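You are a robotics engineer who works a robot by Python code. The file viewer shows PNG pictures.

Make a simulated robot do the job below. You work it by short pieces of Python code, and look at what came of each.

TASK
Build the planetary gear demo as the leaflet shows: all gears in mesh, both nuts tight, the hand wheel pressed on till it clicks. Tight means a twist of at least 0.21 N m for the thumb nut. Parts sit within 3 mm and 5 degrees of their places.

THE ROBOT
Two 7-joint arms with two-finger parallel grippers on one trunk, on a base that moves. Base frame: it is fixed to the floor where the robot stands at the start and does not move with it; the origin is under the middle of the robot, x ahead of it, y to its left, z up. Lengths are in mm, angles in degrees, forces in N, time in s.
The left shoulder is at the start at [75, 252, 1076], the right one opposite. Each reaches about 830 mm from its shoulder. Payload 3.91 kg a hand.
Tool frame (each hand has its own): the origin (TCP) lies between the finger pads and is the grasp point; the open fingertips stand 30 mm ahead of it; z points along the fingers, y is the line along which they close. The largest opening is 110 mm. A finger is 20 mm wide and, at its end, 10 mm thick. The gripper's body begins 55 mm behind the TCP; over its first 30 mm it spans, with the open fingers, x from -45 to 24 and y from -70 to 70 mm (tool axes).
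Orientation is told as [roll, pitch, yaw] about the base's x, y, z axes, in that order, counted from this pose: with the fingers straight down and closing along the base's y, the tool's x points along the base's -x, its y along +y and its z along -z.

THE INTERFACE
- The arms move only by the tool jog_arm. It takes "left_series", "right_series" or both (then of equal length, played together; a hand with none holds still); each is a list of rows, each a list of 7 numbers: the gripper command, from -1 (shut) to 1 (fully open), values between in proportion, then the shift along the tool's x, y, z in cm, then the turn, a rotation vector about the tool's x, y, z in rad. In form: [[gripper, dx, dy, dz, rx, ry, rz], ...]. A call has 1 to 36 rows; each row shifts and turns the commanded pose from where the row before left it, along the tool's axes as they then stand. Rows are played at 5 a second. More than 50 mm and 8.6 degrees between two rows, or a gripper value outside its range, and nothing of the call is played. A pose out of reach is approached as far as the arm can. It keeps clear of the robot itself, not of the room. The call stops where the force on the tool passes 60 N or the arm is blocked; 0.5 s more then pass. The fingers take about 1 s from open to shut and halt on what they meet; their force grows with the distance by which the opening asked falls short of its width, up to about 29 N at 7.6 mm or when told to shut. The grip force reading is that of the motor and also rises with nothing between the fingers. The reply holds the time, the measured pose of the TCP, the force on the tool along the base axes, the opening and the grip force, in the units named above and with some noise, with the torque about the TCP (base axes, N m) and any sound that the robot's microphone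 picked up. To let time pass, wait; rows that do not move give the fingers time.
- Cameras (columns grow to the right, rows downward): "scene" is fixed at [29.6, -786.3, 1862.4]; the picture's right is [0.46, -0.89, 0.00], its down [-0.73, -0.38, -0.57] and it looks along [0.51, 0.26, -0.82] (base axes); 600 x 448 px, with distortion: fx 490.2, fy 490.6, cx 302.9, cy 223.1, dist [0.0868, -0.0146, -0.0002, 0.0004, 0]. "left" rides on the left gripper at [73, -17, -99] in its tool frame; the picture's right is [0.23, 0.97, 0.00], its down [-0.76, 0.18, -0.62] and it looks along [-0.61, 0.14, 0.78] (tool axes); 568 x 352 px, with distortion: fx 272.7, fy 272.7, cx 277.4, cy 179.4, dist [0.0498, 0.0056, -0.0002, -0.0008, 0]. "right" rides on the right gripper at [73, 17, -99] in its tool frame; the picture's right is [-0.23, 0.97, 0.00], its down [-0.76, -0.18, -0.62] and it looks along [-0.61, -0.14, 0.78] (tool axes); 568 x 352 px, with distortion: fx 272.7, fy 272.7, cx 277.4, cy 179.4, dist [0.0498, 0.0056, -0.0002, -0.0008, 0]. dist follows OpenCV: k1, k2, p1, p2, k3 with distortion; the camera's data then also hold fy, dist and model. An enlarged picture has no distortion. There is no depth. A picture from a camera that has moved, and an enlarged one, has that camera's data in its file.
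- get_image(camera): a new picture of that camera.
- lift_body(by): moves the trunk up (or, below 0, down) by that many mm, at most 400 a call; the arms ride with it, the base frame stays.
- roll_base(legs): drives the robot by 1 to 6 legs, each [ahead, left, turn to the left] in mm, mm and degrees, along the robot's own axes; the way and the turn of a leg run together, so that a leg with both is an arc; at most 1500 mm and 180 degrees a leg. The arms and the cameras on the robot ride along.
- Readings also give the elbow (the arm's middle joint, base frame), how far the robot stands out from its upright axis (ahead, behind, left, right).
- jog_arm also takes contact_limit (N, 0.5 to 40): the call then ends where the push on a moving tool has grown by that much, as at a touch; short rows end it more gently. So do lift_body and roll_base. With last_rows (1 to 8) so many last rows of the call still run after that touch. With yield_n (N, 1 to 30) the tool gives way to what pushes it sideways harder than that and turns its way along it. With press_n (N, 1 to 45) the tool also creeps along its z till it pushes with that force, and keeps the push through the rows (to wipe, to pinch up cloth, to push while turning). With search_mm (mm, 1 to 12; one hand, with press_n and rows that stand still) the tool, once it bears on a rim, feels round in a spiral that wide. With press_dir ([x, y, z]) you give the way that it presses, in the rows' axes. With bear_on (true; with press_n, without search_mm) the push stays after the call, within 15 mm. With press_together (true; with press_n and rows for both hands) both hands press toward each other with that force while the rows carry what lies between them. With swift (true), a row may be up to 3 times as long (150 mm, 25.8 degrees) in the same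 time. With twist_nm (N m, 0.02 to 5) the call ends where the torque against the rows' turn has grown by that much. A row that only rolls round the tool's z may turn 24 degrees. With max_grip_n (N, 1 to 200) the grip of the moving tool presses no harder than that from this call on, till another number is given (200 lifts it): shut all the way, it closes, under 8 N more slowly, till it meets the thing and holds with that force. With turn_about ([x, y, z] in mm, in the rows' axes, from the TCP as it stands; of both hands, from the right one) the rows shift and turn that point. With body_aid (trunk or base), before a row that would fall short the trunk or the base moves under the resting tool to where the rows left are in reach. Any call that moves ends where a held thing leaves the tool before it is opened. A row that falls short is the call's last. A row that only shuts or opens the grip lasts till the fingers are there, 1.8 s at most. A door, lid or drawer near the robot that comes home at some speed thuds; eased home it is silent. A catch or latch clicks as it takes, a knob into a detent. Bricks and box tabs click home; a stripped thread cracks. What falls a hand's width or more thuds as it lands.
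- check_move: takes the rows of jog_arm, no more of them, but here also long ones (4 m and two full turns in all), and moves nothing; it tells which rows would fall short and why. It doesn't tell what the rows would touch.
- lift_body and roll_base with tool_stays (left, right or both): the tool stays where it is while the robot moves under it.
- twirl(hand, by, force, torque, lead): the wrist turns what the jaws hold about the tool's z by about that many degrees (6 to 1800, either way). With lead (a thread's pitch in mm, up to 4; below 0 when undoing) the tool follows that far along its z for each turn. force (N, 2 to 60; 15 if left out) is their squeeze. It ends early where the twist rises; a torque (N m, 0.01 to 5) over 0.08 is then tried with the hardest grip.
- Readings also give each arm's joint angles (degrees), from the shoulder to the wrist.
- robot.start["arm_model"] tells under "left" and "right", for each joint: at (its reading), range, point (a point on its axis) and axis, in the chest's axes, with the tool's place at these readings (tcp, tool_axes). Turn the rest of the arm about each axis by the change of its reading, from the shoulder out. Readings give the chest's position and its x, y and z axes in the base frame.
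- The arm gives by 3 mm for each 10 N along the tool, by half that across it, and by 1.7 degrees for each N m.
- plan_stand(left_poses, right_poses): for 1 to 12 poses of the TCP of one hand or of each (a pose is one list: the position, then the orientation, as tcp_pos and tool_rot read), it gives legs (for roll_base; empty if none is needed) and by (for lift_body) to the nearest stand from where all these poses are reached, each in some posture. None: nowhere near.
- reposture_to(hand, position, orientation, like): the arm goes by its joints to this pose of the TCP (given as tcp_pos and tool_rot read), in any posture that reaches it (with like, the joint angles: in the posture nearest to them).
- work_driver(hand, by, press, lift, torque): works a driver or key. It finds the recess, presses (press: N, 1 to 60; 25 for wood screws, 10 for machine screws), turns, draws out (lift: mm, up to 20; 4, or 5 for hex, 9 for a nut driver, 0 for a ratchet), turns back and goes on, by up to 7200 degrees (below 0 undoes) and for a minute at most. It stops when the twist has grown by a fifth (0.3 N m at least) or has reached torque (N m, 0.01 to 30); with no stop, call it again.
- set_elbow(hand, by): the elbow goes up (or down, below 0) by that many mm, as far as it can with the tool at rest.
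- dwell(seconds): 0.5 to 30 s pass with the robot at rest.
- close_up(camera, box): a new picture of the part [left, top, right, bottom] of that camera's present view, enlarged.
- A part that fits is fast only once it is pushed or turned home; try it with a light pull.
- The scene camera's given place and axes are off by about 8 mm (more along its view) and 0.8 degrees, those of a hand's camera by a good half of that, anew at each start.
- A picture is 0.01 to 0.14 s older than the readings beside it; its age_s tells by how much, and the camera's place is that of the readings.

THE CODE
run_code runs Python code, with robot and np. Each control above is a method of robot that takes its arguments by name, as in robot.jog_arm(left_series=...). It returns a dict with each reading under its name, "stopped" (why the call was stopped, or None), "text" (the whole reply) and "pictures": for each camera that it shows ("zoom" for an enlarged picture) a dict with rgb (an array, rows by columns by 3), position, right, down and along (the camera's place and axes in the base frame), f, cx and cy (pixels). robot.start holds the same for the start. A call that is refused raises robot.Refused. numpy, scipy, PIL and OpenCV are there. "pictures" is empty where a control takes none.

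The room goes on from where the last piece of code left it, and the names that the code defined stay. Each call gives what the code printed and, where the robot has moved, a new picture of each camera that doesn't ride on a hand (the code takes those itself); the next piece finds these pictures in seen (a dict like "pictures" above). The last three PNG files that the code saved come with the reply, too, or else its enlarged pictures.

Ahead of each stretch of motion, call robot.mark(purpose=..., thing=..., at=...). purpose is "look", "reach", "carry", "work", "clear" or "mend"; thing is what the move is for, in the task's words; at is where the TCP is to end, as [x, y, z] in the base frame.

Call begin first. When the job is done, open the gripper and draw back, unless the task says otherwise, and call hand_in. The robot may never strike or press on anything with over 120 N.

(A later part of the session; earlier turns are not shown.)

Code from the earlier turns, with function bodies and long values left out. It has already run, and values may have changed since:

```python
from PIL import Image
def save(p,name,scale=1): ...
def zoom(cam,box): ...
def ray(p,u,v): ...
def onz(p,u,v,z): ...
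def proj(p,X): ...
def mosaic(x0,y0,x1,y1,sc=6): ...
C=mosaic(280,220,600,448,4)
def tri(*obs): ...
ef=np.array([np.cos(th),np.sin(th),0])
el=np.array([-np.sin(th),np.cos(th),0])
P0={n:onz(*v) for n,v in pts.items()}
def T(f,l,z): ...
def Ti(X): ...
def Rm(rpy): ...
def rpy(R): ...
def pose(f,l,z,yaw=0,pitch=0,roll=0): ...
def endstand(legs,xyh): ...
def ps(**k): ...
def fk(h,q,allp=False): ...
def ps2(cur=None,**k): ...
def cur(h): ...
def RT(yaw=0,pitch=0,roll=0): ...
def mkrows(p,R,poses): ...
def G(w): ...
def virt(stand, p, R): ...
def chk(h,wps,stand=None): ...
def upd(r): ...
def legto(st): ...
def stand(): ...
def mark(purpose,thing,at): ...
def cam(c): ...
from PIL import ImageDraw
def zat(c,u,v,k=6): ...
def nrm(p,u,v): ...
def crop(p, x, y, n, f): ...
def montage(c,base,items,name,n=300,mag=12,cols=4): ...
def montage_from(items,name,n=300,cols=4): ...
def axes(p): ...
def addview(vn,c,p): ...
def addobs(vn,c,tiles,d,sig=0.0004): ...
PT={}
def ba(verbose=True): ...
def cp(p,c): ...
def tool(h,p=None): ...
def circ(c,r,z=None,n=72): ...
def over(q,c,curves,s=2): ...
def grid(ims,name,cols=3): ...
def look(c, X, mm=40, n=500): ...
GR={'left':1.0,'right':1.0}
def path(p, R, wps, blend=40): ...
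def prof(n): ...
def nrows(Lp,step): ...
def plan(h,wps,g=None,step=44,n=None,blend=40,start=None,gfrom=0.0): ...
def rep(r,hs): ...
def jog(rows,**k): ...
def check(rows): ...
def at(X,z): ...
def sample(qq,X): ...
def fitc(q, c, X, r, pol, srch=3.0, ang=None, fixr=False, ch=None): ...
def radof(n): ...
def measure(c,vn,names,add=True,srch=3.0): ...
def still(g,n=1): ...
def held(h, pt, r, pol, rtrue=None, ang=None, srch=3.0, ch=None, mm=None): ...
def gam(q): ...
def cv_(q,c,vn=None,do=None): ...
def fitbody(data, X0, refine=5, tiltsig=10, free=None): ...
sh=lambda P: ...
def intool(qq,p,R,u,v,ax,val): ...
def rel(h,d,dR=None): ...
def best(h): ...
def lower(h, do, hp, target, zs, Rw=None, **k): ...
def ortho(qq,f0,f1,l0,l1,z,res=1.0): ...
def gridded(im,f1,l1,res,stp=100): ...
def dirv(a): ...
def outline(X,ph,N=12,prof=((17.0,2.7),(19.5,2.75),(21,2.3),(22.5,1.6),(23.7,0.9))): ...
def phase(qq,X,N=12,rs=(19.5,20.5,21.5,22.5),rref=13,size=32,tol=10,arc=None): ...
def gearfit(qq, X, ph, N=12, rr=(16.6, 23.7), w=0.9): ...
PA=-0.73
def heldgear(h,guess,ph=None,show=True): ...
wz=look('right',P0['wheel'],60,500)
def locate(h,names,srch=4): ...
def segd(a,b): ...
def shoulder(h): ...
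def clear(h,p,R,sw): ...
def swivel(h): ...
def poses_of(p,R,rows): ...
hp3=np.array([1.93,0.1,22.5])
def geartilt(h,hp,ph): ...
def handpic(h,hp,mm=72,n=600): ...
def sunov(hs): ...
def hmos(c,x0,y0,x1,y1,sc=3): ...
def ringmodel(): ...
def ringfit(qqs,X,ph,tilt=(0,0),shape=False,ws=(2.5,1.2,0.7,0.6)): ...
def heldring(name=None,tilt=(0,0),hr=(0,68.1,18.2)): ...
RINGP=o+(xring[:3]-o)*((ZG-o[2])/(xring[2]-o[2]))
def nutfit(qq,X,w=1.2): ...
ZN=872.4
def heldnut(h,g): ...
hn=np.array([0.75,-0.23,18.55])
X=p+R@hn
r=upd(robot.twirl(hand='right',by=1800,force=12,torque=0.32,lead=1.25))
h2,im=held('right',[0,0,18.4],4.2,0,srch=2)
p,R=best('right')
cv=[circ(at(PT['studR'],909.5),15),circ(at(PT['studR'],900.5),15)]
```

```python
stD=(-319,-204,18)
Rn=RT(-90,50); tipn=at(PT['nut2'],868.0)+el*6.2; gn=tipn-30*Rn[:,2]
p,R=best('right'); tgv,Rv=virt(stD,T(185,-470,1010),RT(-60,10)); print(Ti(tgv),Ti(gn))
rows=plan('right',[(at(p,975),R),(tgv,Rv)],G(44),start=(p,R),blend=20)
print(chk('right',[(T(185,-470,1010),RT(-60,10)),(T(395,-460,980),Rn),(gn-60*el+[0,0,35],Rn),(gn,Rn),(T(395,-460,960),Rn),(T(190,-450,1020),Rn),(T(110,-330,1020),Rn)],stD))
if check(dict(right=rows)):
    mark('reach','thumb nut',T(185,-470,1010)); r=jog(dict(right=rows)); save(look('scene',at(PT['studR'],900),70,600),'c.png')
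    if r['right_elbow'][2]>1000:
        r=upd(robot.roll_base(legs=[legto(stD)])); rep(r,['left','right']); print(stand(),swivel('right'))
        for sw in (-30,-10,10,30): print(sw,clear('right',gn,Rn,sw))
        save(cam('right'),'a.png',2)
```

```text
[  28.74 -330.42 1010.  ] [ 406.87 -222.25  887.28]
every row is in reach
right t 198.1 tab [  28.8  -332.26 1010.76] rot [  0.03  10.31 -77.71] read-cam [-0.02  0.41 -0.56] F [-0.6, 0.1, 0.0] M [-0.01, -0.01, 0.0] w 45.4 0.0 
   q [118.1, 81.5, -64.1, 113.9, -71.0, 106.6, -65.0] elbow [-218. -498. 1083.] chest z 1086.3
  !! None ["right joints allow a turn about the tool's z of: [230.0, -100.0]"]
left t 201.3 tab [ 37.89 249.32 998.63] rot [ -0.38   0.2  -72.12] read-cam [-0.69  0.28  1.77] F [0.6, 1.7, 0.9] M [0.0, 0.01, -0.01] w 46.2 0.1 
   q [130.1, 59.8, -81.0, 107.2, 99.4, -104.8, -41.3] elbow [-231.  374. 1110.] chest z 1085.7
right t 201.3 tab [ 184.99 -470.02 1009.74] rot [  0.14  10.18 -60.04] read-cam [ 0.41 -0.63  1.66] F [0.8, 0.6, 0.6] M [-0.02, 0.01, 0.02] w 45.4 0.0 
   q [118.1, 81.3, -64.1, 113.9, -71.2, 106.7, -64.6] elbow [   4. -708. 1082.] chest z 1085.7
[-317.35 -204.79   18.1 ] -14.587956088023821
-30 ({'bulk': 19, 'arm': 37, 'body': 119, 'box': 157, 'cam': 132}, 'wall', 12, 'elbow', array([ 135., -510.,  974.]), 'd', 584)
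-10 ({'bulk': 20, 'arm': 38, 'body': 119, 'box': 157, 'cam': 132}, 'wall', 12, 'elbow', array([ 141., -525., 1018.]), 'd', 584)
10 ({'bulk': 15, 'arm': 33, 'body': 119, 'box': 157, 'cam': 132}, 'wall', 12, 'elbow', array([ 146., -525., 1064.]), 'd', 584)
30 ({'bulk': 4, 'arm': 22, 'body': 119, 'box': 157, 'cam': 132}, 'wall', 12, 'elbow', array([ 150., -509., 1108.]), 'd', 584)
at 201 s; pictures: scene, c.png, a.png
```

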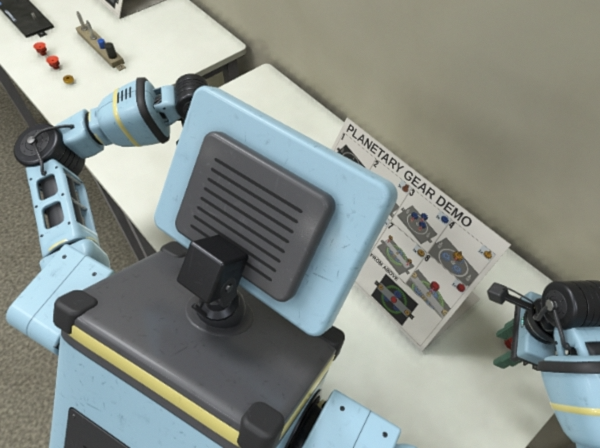

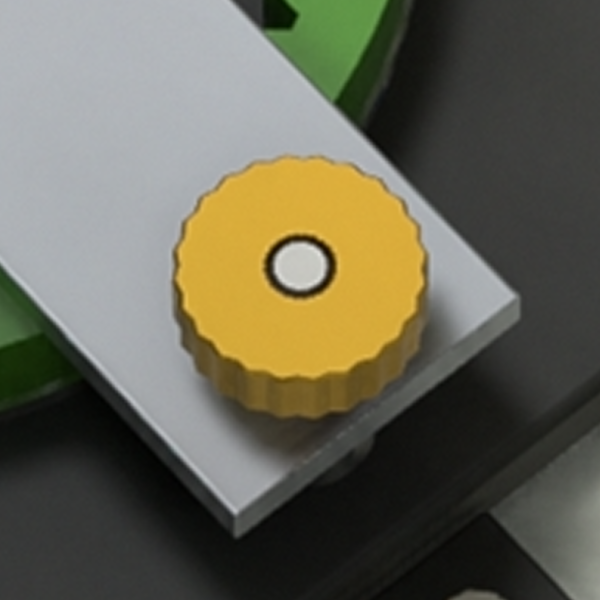

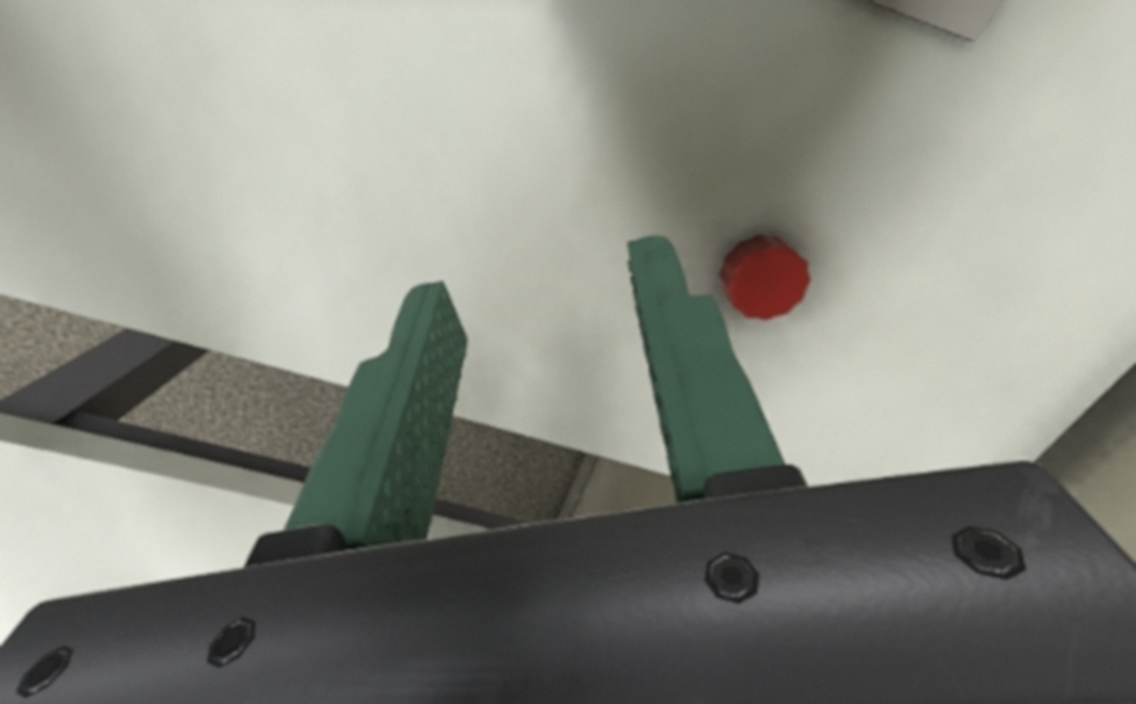

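```python
def nutgrasp(X,yaw,t):
    R=RT(yaw,t); c=at(X,860.6+9.6*np.sin(np.radians(t)))-dirv(yaw)[0]*9.6*np.cos(np.radians(t)); return c-30*R[:,2],R
for yaw in (-100,-90,-80,-70):
    for t in (50,55,60):
        g,R=nutgrasp(PT['nut2'],yaw,t); print(yaw,t,[clear('right',g,R,sw)[0]['bulk'] for sw in (-30,-10,10,30)],clear('right',g,R,0)[2:])
qw=look('right',at(P0['wheel'],875),60,600); a=cv_(qw,'right',do=best('right')[0]-tool('right')[0])
qc=crop(C,*nrm(C,923,476),600,490.2*24)
grid([Image.fromarray(qw['rgb']),Image.fromarray(qc['rgb']),Image.fromarray(wz['rgb'])],'a.png')
```

```text
-100 50 [17, 16, 11, 0] (26, 'elbow', array([ 134., -552., 1041.]), 'd', 557)
-100 55 [27, 27, 22, 12] (27, 'elbow', array([ 130., -560., 1033.]), 'd', 555)
-100 60 [37, 38, 33, 23] (28, 'elbow', array([ 126., -566., 1025.]), 'd', 555)
-90 50 [19, 20, 15, 4] (12, 'elbow', array([ 144., -527., 1041.]), 'd', 584)
-90 55 [30, 31, 26, 15] (12, 'elbow', array([ 141., -533., 1033.]), 'd', 585)
-90 60 [39, 41, 36, 26] (12, 'elbow', array([ 138., -537., 1025.]), 'd', 587)
-80 50 [10, 11, 7, -3] (-1, 'elbow', array([ 154., -490., 1041.]), 'd', 612)
-80 55 [19, 20, 15, 6] (-2, 'elbow', array([ 153., -492., 1033.]), 'd', 615)
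-80 60 [26, 27, 23, 15] (-3, 'elbow', array([ 152., -492., 1025.]), 'd', 619)
-70 50 [-10, -11, -13, -17] (-17, 'elbow', array([ 161., -419., 1041.]), 'd', 640)
-70 55 [-9, -9, -9, -9] (-22, 'elbow', array([ 160., -395., 1033.]), 'd', 645)
-70 60 [2, 2, 2, 2] (-25, 'elbow', array([ 162., -400., 1025.]), 'd', 650)
at 201 s; pictures: a.png
```

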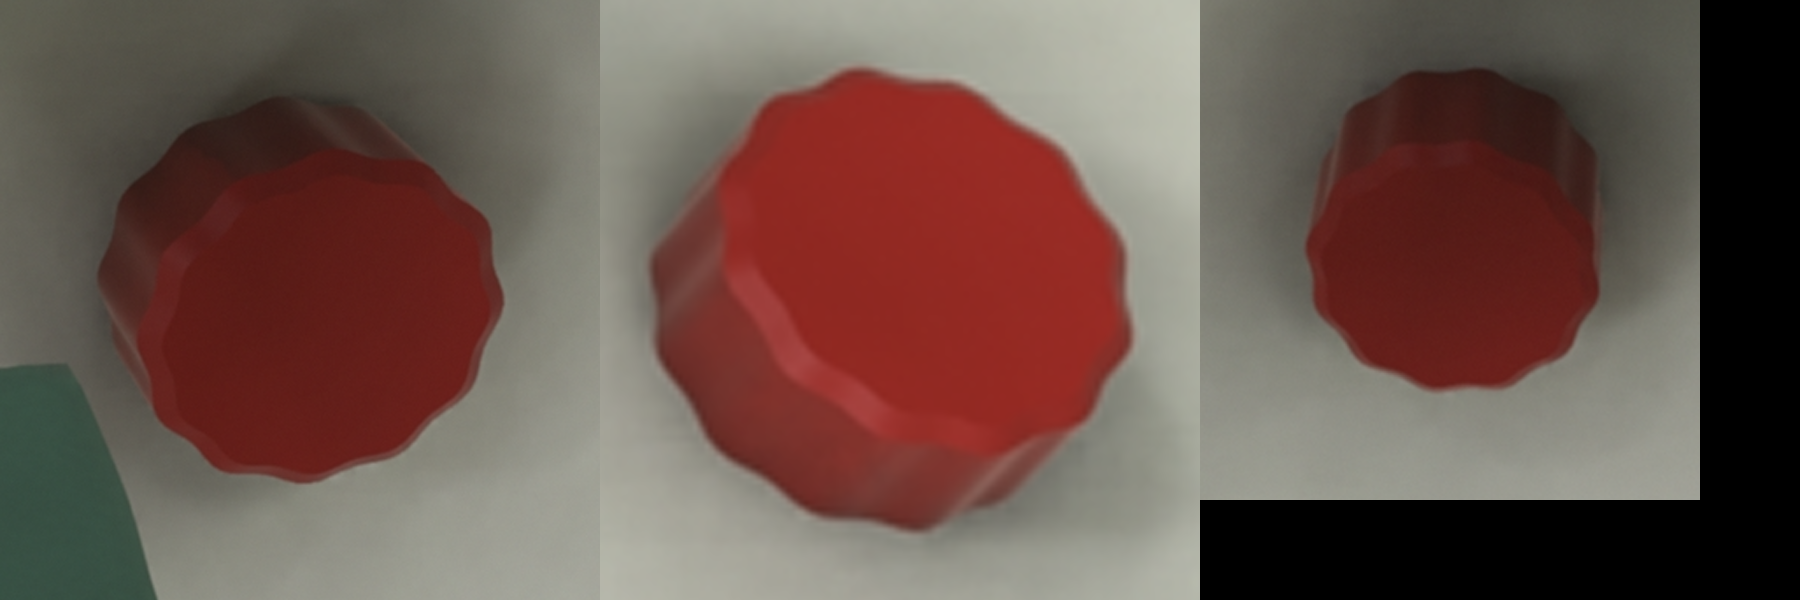

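```python
Xw,res=tri((a,325,326),(cp(qc,'scene'),935-600,253),(cp(wz,'right'),1454-1200,273)); print('wheel top',Ti(Xw),res); PT['wheel']=Xw; QW=a
gn,Rn=nutgrasp(PT['nut2'],-93,57); hv=gn-65*el+[0,0,25]
p,R=best('right')
rows=plan('right',[(T(385,-455,965),RT(-90,48)),(hv-60*el+[0,0,12],Rn),(hv,Rn)],G(46),start=(p,R),blend=50,step=40)
mn=[(min(clear('right',q,Q,0)[0].values()),round(segd(q+Q@hp3,q)-38),clear('right',q,Q,0)[2]+25) for q,Q in poses_of(p,R,rows)]; print(mn)
if np.min(mn)>25 and check(dict(right=rows)):
    mark('reach','thumb nut',gn); r=jog(dict(right=rows)); print(swivel('right'),clear('right',*best('right'),swivel('right')),clear('right',gn,Rn,swivel('right')))
    save(cam('right'),'a.png',2)
```

```text
wheel top [ 284.97 -472.99  876.19] [0.32 0.4  0.2 ]
[(69, 63, 247), (70, 58, 228), (54, 58, 199), (47, 64, 171), (54, 77, 144), (73, 93, 118), (97, 113, 92), (117, 129, 71), (123, 139, 57), (116, 144, 50), (110, 154, 44), (98, 162, 42), (81, 164, 42), (73, 165, 42)]
right t 204.5 tab [ 407.15 -290.49  908.52] rot [  0.18  57.05 -92.54] read-cam [0.99 0.59 1.78] F [-0.7, 0.8, 0.3] M [0.01, 0.01, -0.05] w 45.4 0.0 
   q [101.8, 49.6, -65.5, 64.2, -54.0, 65.0, -68.7] elbow [ 118. -577. 1008.] chest z 1085.2
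  !! None ["right joints allow a turn about the tool's z of: [270.0, -110.0]"]
-13.593539150120854 ({'bulk': 74, 'arm': 92, 'body': 110, 'box': 151, 'cam': 123}, 'wall', 15, 'elbow', array([ 118., -576., 1009.]), 'd', 574) ({'bulk': 36, 'arm': 54, 'body': 121, 'box': 160, 'cam': 134}, 'wall', 17, 'elbow', array([ 131., -541.,  996.]), 'd', 576)
at 204 s; pictures: scene, a.png
```

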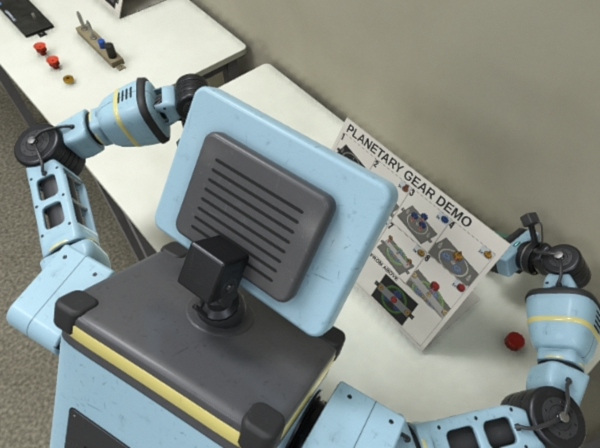

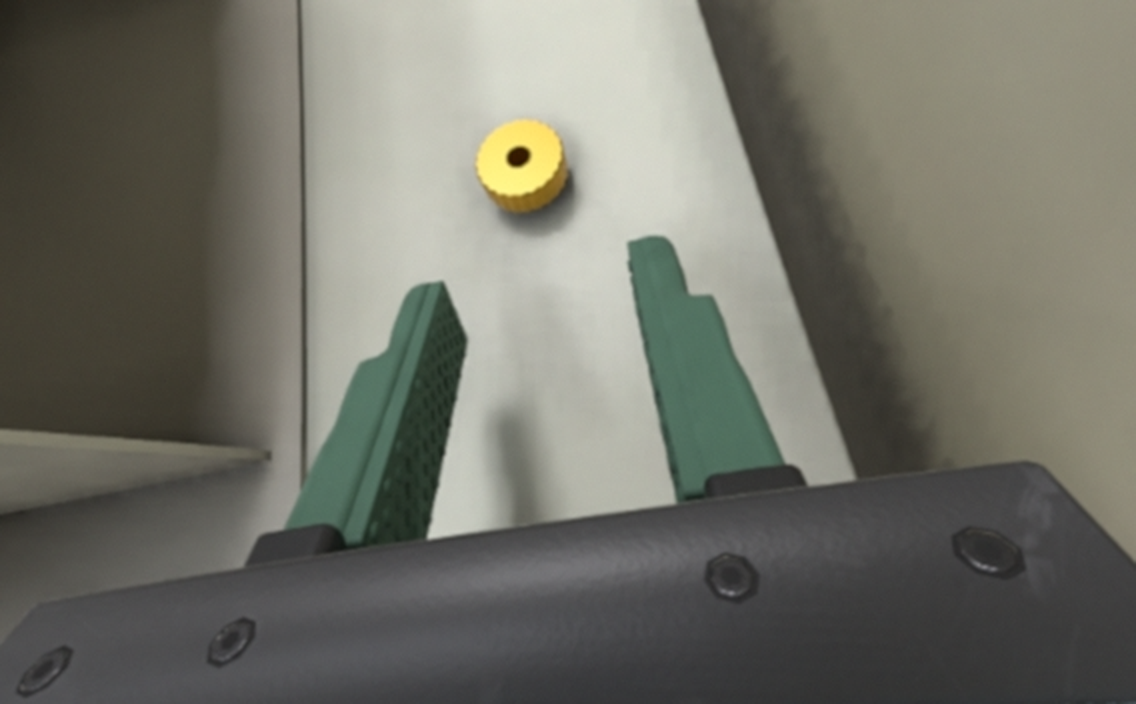

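```python
p,R=tool('right'); h0,im0=heldnut('right',R.T@(PT['nut2']-best('right')[0])); print(Ti(p+R@h0))
pb,Rb=best('right'); o=cp(cam('right'),'right')['position']; X=p+R@h0; zc=0.5*X[2]+0.5*(ZN-(pb-p)[2]); X=o+(X-o)*(zc-o[2])/(X[2]-o[2])
gn,Rn=nutgrasp(X,-93,57); gn[2]+=zc-ZN; hn2=Rn.T@(X-gn); print(hn2)
r=jog(dict(right=plan('right',[(gn-22*el+[0,0,3],Rn),(gn,Rn)],G(42),start=(p,Rb),step=16,blend=10)),contact_limit=4)
h1,im=heldnut('right',hn2); print('off',Rn@(h1-hn2)@ef,Rn@(h1-hn2)@el,(Rn@(h1-hn2))[2],swivel('right'),clear('right',*best('right'),swivel('right')))
grid([im0,im,Image.fromarray(zoom('scene',[450,200,600,330])['rgb'])],'a.png')
```

```text
held [15.37 -5.3  91.74] r 4.132 e 0.040 
nut [ 405.91 -205.02  871.51] r 14.184 e 0.139 n 240
nut in tool [14.31 -5.78 95.13]
[ 405.56 -202.71  868.78]
[ 0.3   0.   23.57]
right t 207.8 tab [ 404.84 -224.32  884.95] rot [  0.38  57.13 -92.86] read-cam [-1.87 -0.84 -0.25] F [0.2, 0.1, 1.4] M [0.02, 0.02, 0.0] w 42.5 0.1 
   q [100.6, 43.1, -67.0, 64.2, -57.6, 58.4, -65.3] elbow [ 130. -543.  998.] chest z 1085.2
  !! None ["right joints allow a turn about the tool's z of: [270.0, -110.0]"]
held [ 0.78  0.5  24.33] r 4.197 e 0.039 
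nut [ 406.52 -203.53  872.41] r 14.298 e 0.122 n 157
nut in tool [ 0.03  0.29 25.54]
off 0.36700350628004325 1.483207766920852 -1.2961452928994623 -12.68164486835689 ({'bulk': 36, 'arm': 54, 'body': 119, 'box': 158, 'cam': 132}, 'wall', 19, 'elbow', array([ 130., -544.,  998.]), 'd', 573)
at 208 s; pictures: scene, a.png
```

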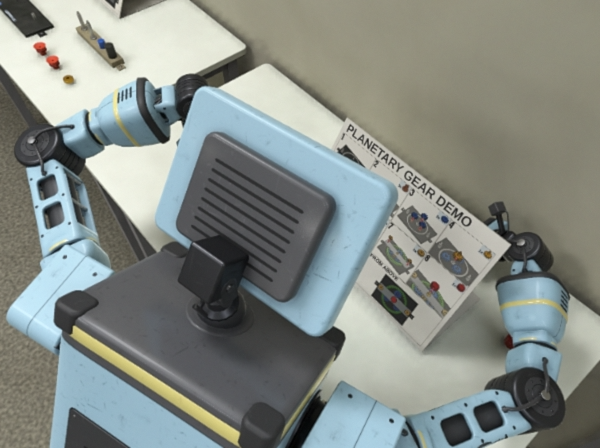

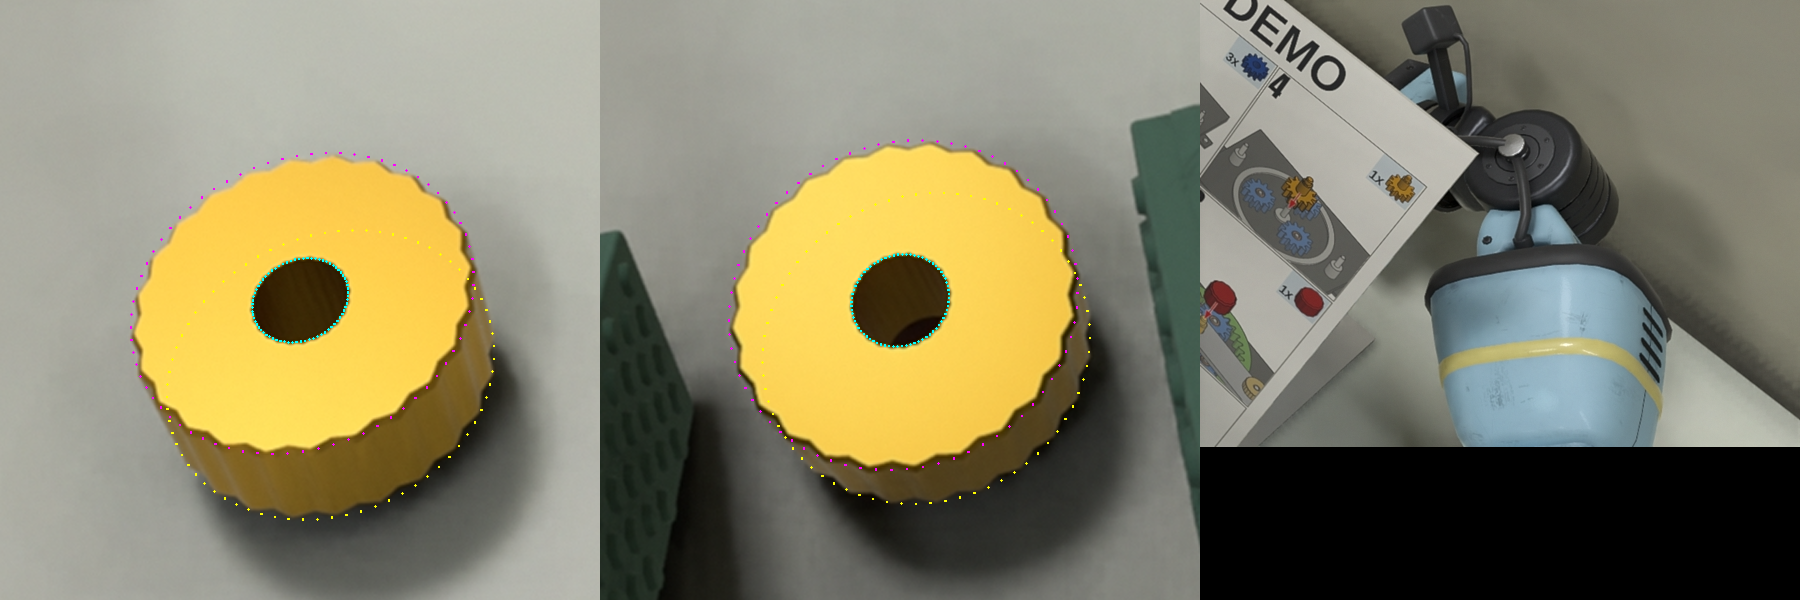

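```python
p,R=best('right'); d=R.T@(2.3*el+0.7*ef+np.array([0,0,-0.8]))/10
r=jog(dict(right=[[G(37),*map(float,d),0,0,0]]+still(-1)),max_grip_n=9)
hn2,im0=held('right',[0.1,-0.2,22.1],4.2,1,srch=3); NREF=handpic('right',[0,0,22],50); Rgrip=best('right')[1]
p,R=best('right')
rows=plan('right',[(p-30*el+[0,0,30],R),(T(390,-455,965),R),(T(215,-455,1005),R)],start=(p,R),blend=45,step=40)
mn=[(min(clear('right',q,Q,-5)[0].values()),round(segd(q+Q@hp3,q)-38)) for q,Q in poses_of(p,R,rows)]; print(mn)
if 28<r['right_width']<31 and np.min(mn)>20 and check(dict(right=rows)):
    mark('carry','thumb nut',at(PT['studL'],927)-19*el); r=jog(dict(right=rows)); h3,im=held('right',hn2,4.2,0,srch=3)
    if 28<r['right_width']<31:
        s=stand(); r=upd(robot.roll_base(legs=[legto((s[0]-105,s[1]+10,s[2]))])); rep(r,['left','right']); print(stand(),Ti(shoulder('right')),Ti(shoulder('left')),swivel('right'))
    grid([Image.fromarray(NREF['rgb']),Image.fromarray(handpic('right',[0,0,22],50)['rgb'])],'a.png')
```

```text
right t 209.0 tab [ 405.17 -222.49  884.4 ] rot [  0.11  57.27 -93.03] read-cam [ 1.03 -0.21 -0.1 ] F [1.4, 0.1, 2.5] M [0.04, -0.03, -0.02] w 29.0 8.5 
   q [100.6, 42.6, -66.9, 63.6, -57.5, 58.5, -65.6] elbow [ 131. -540.  993.] chest z 1085.2
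  !! None ["right joints allow a turn about the tool's z of: [270.0, -110.0]"]
held [-0.04 -0.19 21.89] r 4.177 e 0.040 
[(37, 173), (47, 164), (69, 156), (94, 149), (99, 142), (115, 138), (132, 137), (134, 122), (119, 92), (109, 63), (110, 41), (117, 33), (122, 32)]
right t 212.1 tab [ 213.08 -454.6  1007.27] rot [  0.29  57.13 -92.87] read-cam [ 1.58  0.31 -1.87] F [-0.7, 0.7, 0.1] M [0.01, -0.02, 0.0] w 29.0 8.1 
   q [93.1, 97.5, -58.8, 108.6, -34.1, 63.6, -68.8] elbow [ -75. -743. 1099.] chest z 1085.4
  !! None ["right joints allow a turn about the tool's z of: [300.0, -100.0]"]
held [-0.04 -0.15 21.89] r 4.220 e 0.042 
left t 213.6 tab [ -69.92  258.48 1000.39] rot [ -0.42   0.23 -72.27] read-cam [0.58 1.16 1.41] F [-0.2, -0.3, -0.6] M [0.0, 0.0, -0.01] w 46.2 0.1 
   q [130.1, 59.8, -81.0, 107.2, 99.4, -104.8, -41.3] elbow [-335.  386. 1112.] chest z 1085.9
right t 213.6 tab [ 107.48 -444.44 1005.84] rot [  0.06  57.18 -93.  ] read-cam [1.21 1.11 0.56] F [-0.4, -0.6, -0.5] M [-0.03, 0.02, -0.01] w 29.0 8.4 
   q [93.1, 97.4, -58.8, 108.4, -34.1, 63.7, -68.8] elbow [-183. -732. 1097.] chest z 1085.9
[-424.54 -195.39   18.  ] [-277.61 -411.58 1075.56] [-433.9    67.57 1075.4 ] 0.7823016262321515
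at 214 s; pictures: scene, a.png
```

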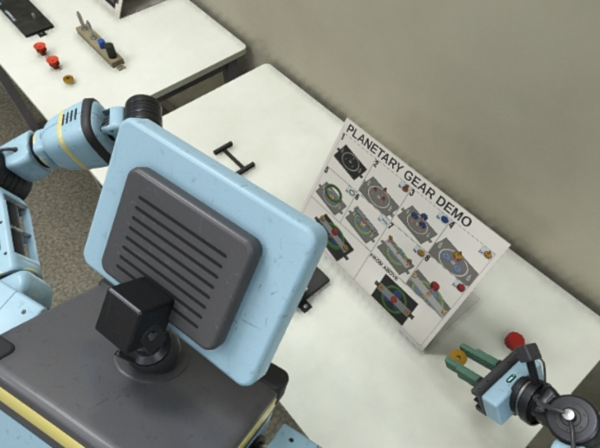

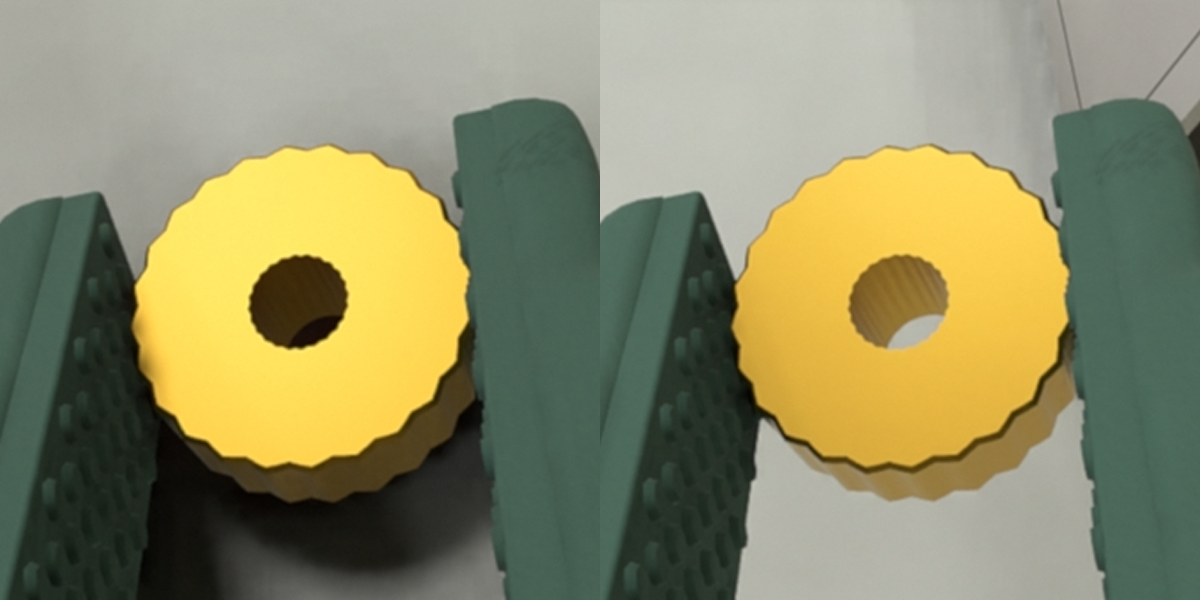

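```python
p,R=best('right'); X=p+R@hn2
qa=look('scene',p-R[:,2]*55,220,900)
cv=[np.array([p+R@np.array([-45,y,z]) for z in np.arange(-55,-120,-5)]) for y in (-15,15)]+[circ(X,4.2),circ(X,15)]
qb=look('scene',X,60,600); Xs,rr,e=fitc(qb,'scene',X,4.2,0); print(Ti(Xs)-Ti(X),rr,e)
grid([over(qa,'scene',cv,1),over(qb,'scene',[circ(X,4.2),circ(X,15),np.array([p+R@np.array([x,y,29.85]) for x in np.linspace(-9.6,9.6,9) for y in (-15.2,14.8)])],1)],'a.png')
for yaw in (-93,-110,-125):
    Rp=RT(yaw,57.2); g=at(PT['studL'],914)-Rp@hn2; print(yaw,clear('right',g,Rp,0),Ti(g+Rp@[-45,0,-55]),Ti(g+Rp@[-45,0,-80]),chk('right',[(T(60,-200,1000),Rp),(g+[0,0,60],Rp),(g,Rp)]))
```

```text
[-0.82 -0.78  0.  ] 4.285482285751063 0.06433365080903286
-93 ({'bulk': 114, 'arm': 118, 'body': 98, 'box': 123, 'cam': 157}, 'wall', 390, 'elbow', array([  55., -388., 1050.]), 'd', 435) [  8.71   5.47 917.86] [  7.61 -15.51 931.4 ] every row is in reach
-110 ({'bulk': 135, 'arm': 118, 'body': 121, 'box': 146, 'cam': 184}, 'wall', 393, 'elbow', array([  52., -365., 1050.]), 'd', 412) [-17.08  10.66 917.86] [-24.26  -9.09 931.4 ] every row is in reach
-125 ({'bulk': 154, 'arm': 125, 'body': 141, 'box': 166, 'cam': 199}, 'wall', 400, 'elbow', array([  45., -329., 1050.]), 'd', 409) [-37.71  21.34 917.86] [-49.76   4.13 931.4 ] every row is in reach
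at 214 s; pictures: scene, a.png
```

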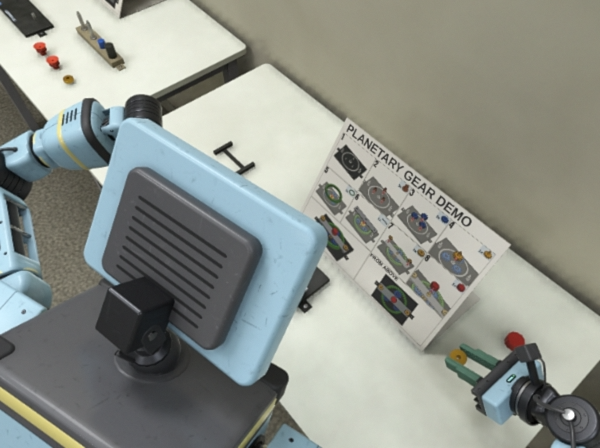

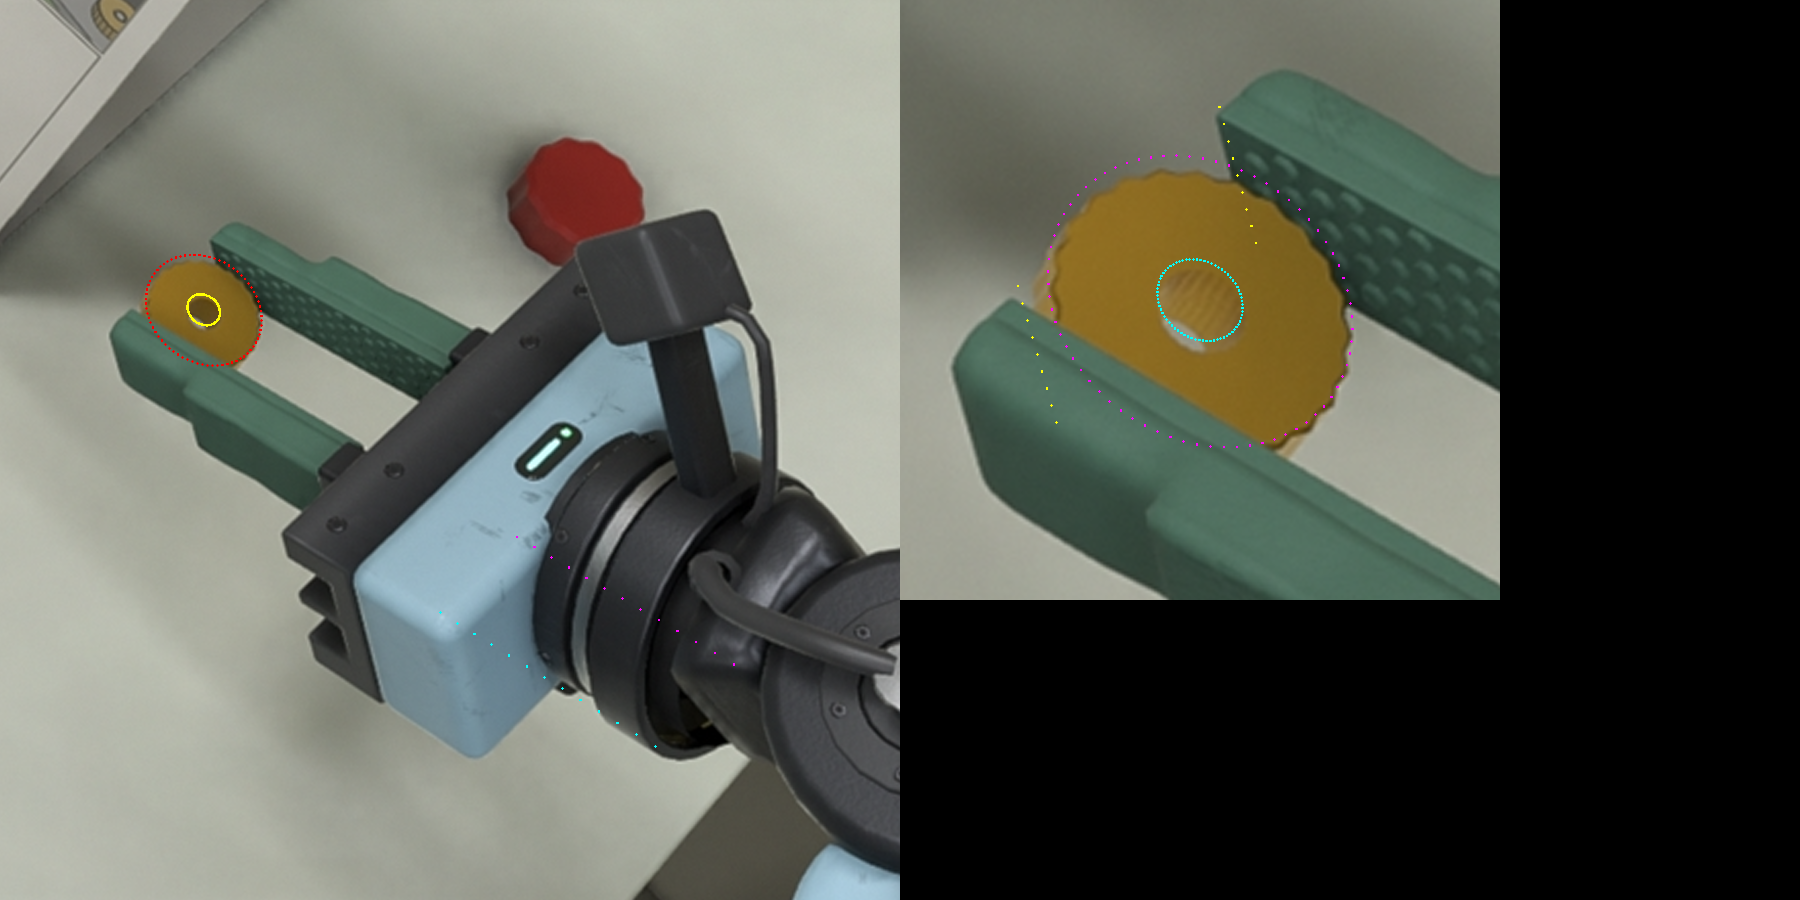

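```python
Rp=RT(-110,57.15); tg=at(PT['studL'],937)+dirv(-110)[0]*34-Rp@hn2
rows=plan('right',[(at(tg,985)+dirv(-100)[0]*60,Rp),(tg,Rp)],start=best('right'),blend=35,step=42)
if check(dict(right=rows)):
    r=jog(dict(right=rows)); print(Ti(tg)); h3,im=held('right',hn2,4.2,0,srch=1)
    do,ims=locate('right',['studL','pinF','pinL'],srch=3); save(cam('right'),'a.png',2); grid([im]+ims,'b.png',4)
```

```text
right t 216.9 tab [ -3.62  44.87 948.12] rot [  -0.12   56.98 -109.93] read-cam [-0.2   0.39 -0.22] F [-0.7, -0.4, -1.2] M [-0.01, 0.03, -0.01] w 29.0 8.4 
   q [99.8, 17.3, -73.2, 118.8, -143.5, 66.2, 46.2] elbow [  36. -388.  962.] chest z 1084.7
  !! None ["right joints allow a turn about the tool's z of: [170.0, -290.0]"]
[ -4.55  45.07 948.9 ]
held [-0.14 -0.12 21.73] r 4.174 e 0.043 
   studL [ 0.06 -0.86  0.  ] r 3.05 e 0.017 True
   pinF [-0.22 -0.48  0.  ] r 2.87 e 0.001 True
   pinL [ 4.   -1.64  0.  ] r 2.67 e 0.169 False
  offset [-0.15 -0.46 -0.62] prior [-0.1   0.19 -0.11] res [0.06 0.06]
at 217 s; pictures: scene, a.png, b.png
```

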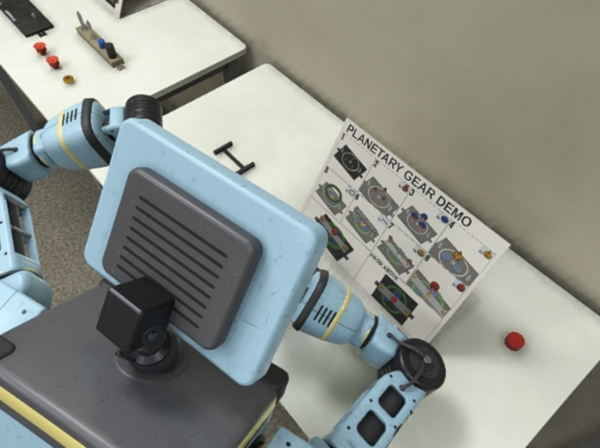

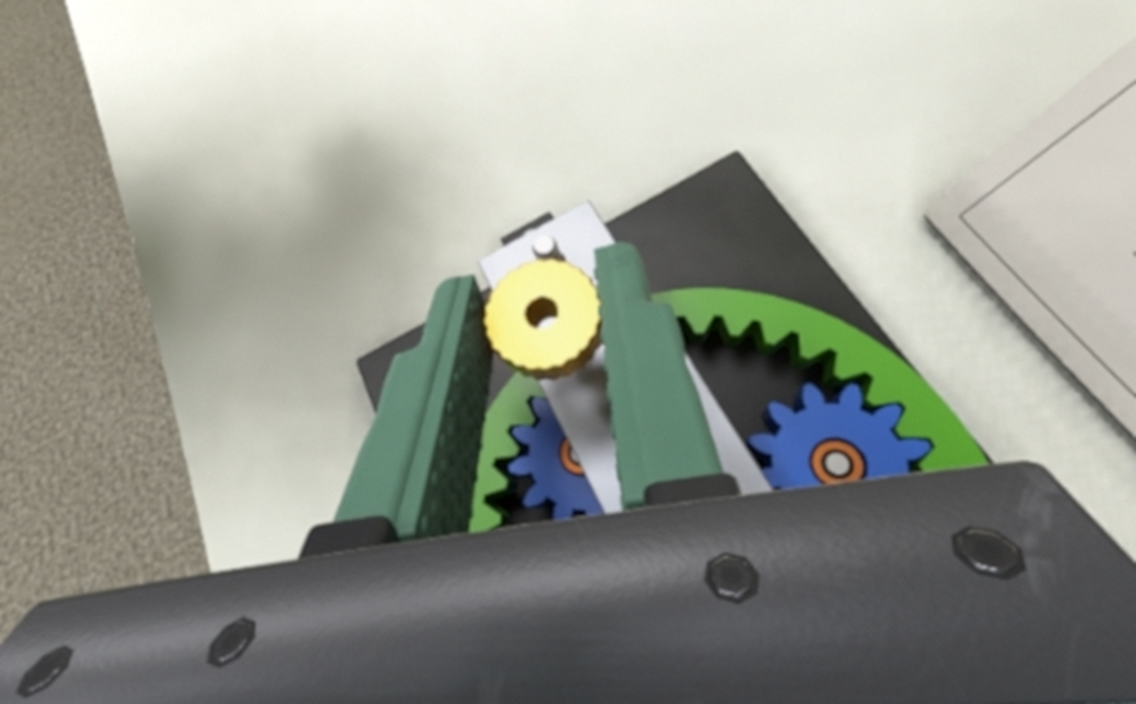

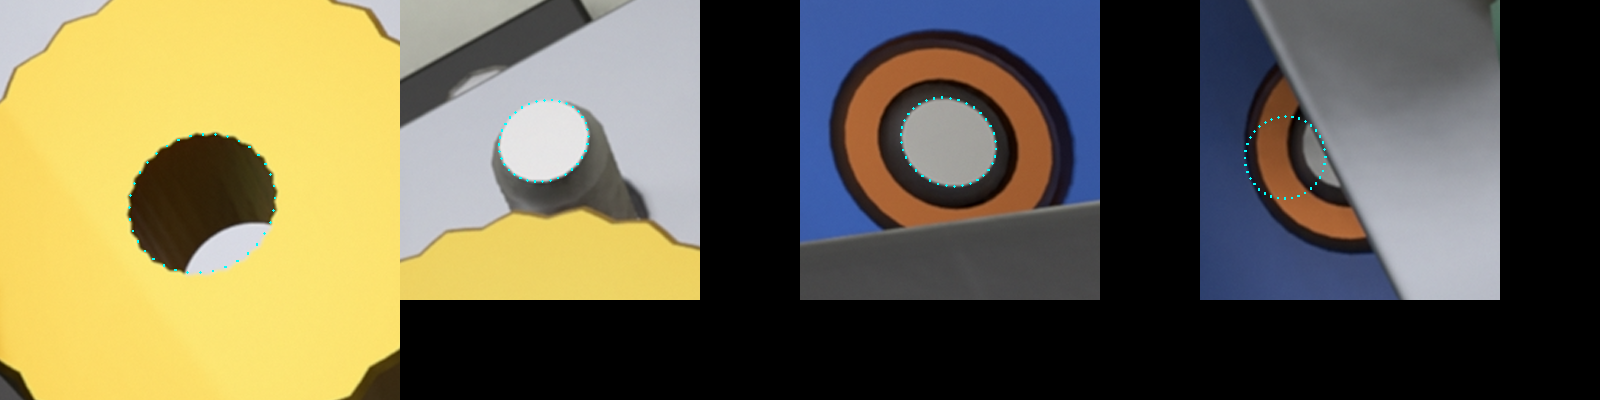

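```python
r=upd(robot.set_elbow(hand='right',by=110)); rep(r,['right'])
h3,im=held('right',hn2,4.2,0,srch=1); do,ims=locate('right',['studL','pinF'],srch=3)
if np.linalg.norm(h3-hn2)<0.6 and len(ims)>0:
    p,R=tool('right'); print('offset',Ti(p+do+R@h3)-Ti(PT['studL']))
    tg=at(PT['studL'],928)-R@h3
    r=jog(dict(right=plan('right',[(tg+[0,0,4],R),(tg,R)],start=(p+do,R),step=14,blend=4)))
    qm=hmos('right',180,100,520,280); do,ims=locate('right',['pinF'],srch=3)
    xr,(Pw,_,_)=ringfit([cp(qm,'right')],RINGP-do,PA); do=RINGP-xr[:3]; p,R=tool('right'); X=p+do+R@h3; print('offset by ring',Ti(X)-Ti(PT['studL']))
    grid([over(qm,'right',[Pw],1),over(handpic('right',h3,40),'right',[circ(p+R@h3,4.2),circ(p+R@h3-[0,0,14.5],4.2),circ(p+R@h3-[0,0,X[2]-908.6],3)],1)],'a.png')
```

```text
right t 218.1 tab [ -2.77  45.55 948.05] rot [  -0.25   57.13 -110.09] read-cam [-2.25 -0.22  0.25] F [-0.8, -0.3, -1.1] M [0.02, -0.04, -0.01] w 29.0 8.7 
   q [119.5, 19.8, -92.6, 118.9, -142.7, 53.7, 65.2] elbow [  55. -394. 1064.] chest z 1085.9
held [-0.13 -0.11 21.75] r 4.178 e 0.042 
   studL [-0.7  -2.23  0.  ] r 3.05 e 0.017 True
   pinF [-0.99 -1.95  0.  ] r 2.87 e 0.002 True
  offset [-1.42 -1.5  -0.51] prior [-1.12 -0.11  0.12] res [0.08 0.09]
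offset [-10.64 -33.56  27.04]
right t 219.2 tab [  6.27  79.25 939.37] rot [  -0.06   57.07 -109.84] read-cam [ 0.95 -0.4   0.23] F [0.2, -0.1, -0.8] M [0.0, 0.03, 0.01] w 29.0 8.2 
   q [119.2, 14.7, -93.4, 111.1, -142.1, 51.2, 63.7] elbow [  55. -362. 1060.] chest z 1086.0
  !! None ["right joints allow a turn about the tool's z of: [170.0, -300.0]"]
  offset [ 0.48 -0.2   0.11] prior [ 0.48 -0.2   0.11] res []
ring [ 11.68   0.66 885.91] ph -0.66 tilt about f,l [ 0.2  -0.27] shape [0.31 0.01 0.33 0.01] n 50 e 0.031
offset by ring [-0.56  0.62 19.64]
at 219 s; pictures: scene
```

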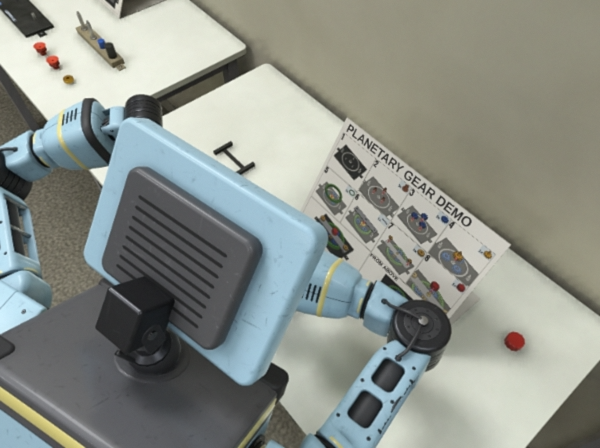

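```python
grid([over(qm,'right',[Pw],1),over(handpic('right',h3,30),'right',[circ(p+R@h3,4.2),circ(p+R@h3-[0,0,14.5],4.2),circ(p+R@h3-[0,0,X[2]-908.6],3),circ(p+R@h3-[0,0,X[2]-907],4)],1)],'a.png',1)
```

```text
at 219 s; pictures: a.png
```

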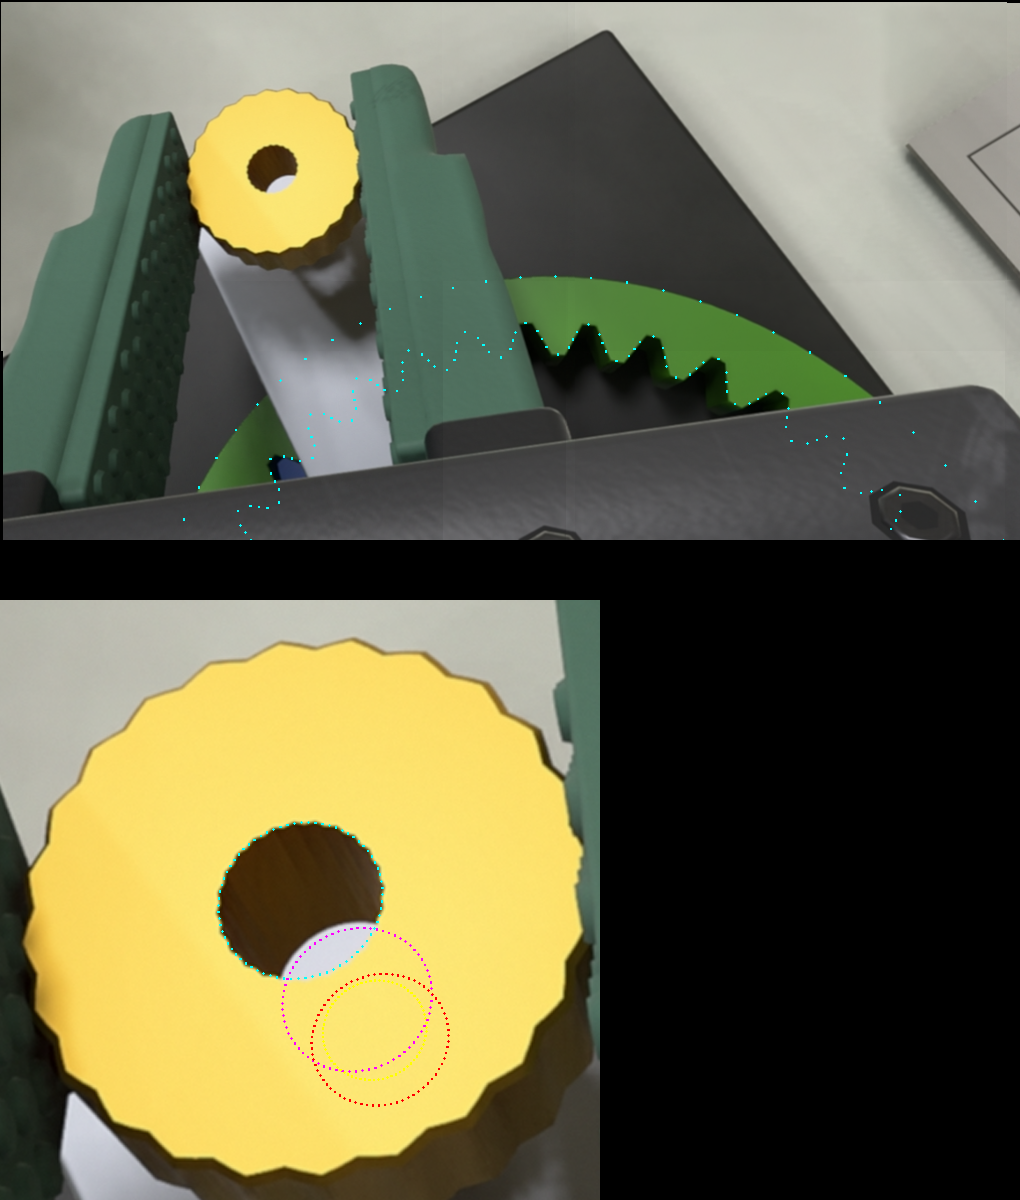

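```python
w=[rel('right',[0.3,-0.3,-z]) for z in (3,5,6.5,8,9.5,11,12.3,13.5)]
r=jog(dict(right=mkrows(*tool('right'),[(q,Q,-1) for q,Q in w])),contact_limit=2.5)
h4,im=held('right',h3,4.2,0,srch=2); p,R=best('right'); print('nut top',Ti(p+R@h4))
grid([over(handpic('right',h3,50),'right',[],1)],'a.png')
qq=QW; t=Ti(PT['wheel']); a=np.arange(0,360,0.5); U=dirv(a); tt=np.arange(15,21,0.02); Xw=PT['wheel']-[0,0,2]
for q in (QW,cp(qc,'scene')):
    s=sample(q,Xw+U[:,None]*tt[None,:,None]); red=(s[...,0]>1.6*s[...,1]); rad=15+red.sum(1)*0.02
    far=(U@(Xw-q['position']))>0.35*np.linalg.norm((Xw-q['position'])[:2]); c=((rad[far]-rad[far].mean())*np.exp(12j*np.radians(a[far]))).mean(); print('wheel r',rad[far].min(),rad[far].max(),'lobe at',np.degrees(np.angle(c))/12)
```

```text
right t 220.7 tab [  7.38  78.84 934.16] rot [  -0.09   57.04 -109.8 ] read-cam [-0.72  0.39  1.04] F [0.1, -1.0, 0.2] M [0.01, 0.02, 0.02] w 29.2 7.8 
   q [118.3, 14.8, -93.5, 111.0, -143.1, 51.0, 63.7] elbow [  53. -364. 1054.] chest z 1086.0
  !! stopped in row 5 (right hand): the force on the tool changed by as much as was asked; the commanded pose now lies on the row's line, as far along as the tool got ["right joints allow a turn about the tool's z of: [170.0, -290.0]", "stopped in row 5 (right hand): the force on the tool changed by as much as was asked; the commanded pose now lies on the row's line, as far along as the tool got"]
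held [-0.12 -0.12 21.76] r 4.168 e 0.045 
nut top [ 12.98  96.06 922.73]
wheel r 16.98 18.52 lobe at -7.067354576089472
wheel r 16.22 17.88 lobe at -4.680867785546471
at 221 s; pictures: scene, a.png
```

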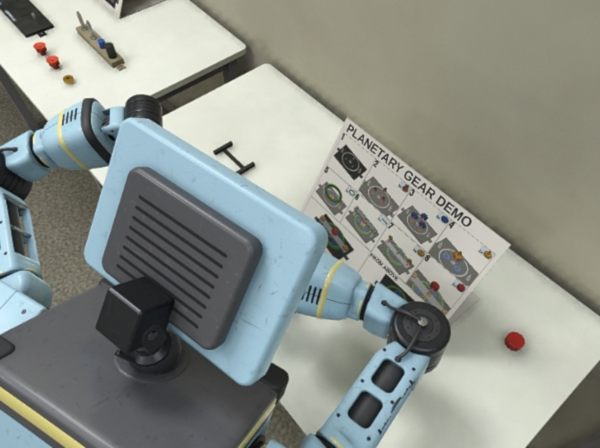

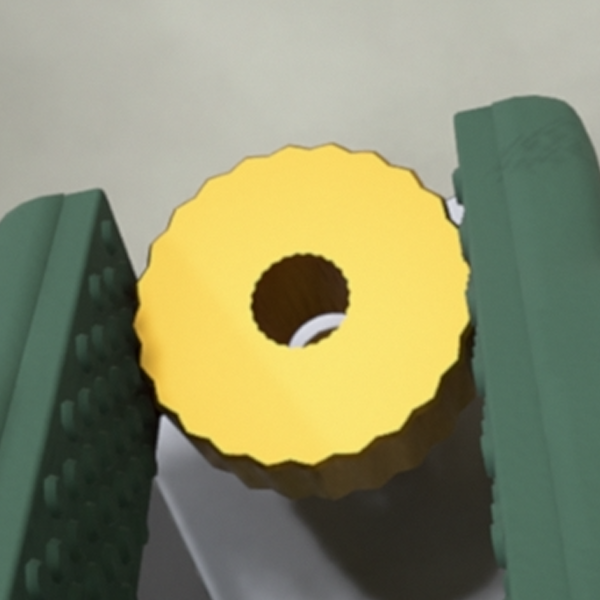

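```python
p,R=tool('right'); X=p+R@h4; q=look('right',X-[0,0,8],12,900); qq=cp(q,'right'); t=Ti(X)
im=Image.fromarray(ortho(qq,t[0]-6,t[0]+6,t[1]-6,t[1]+6,X[2]-14,12/800)).point(lambda v:255*(v/255)**0.7); dr=ImageDraw.Draw(im)
for rr,col in ((4.2,'cyan'),(3,'yellow')):
    for c in circ(X,rr): u=Ti(c); x,y=(t[1]+6-u[1])*800/12,(t[0]+6-u[0])*800/12; dr.ellipse([x-1,y-1,x+1,y+1],fill=col)
qm=hmos('right',180,100,520,280); xr,(Pw,_,_)=ringfit([cp(qm,'right')],RINGP-do,PA); d2=RINGP-xr[:3]; print('offset by ring',Ti(X+d2)-Ti(PT['studL']))
im.save('a.png')
```

```text
ring [ 12.57   0.8  886.82] ph -0.58 tilt about f,l [ 0.2  -0.17] shape [0.31 0.01 0.33 0.01] n 50 e 0.027
offset by ring [-0.36  0.1  13.5 ]
at 221 s; pictures: a.png
```

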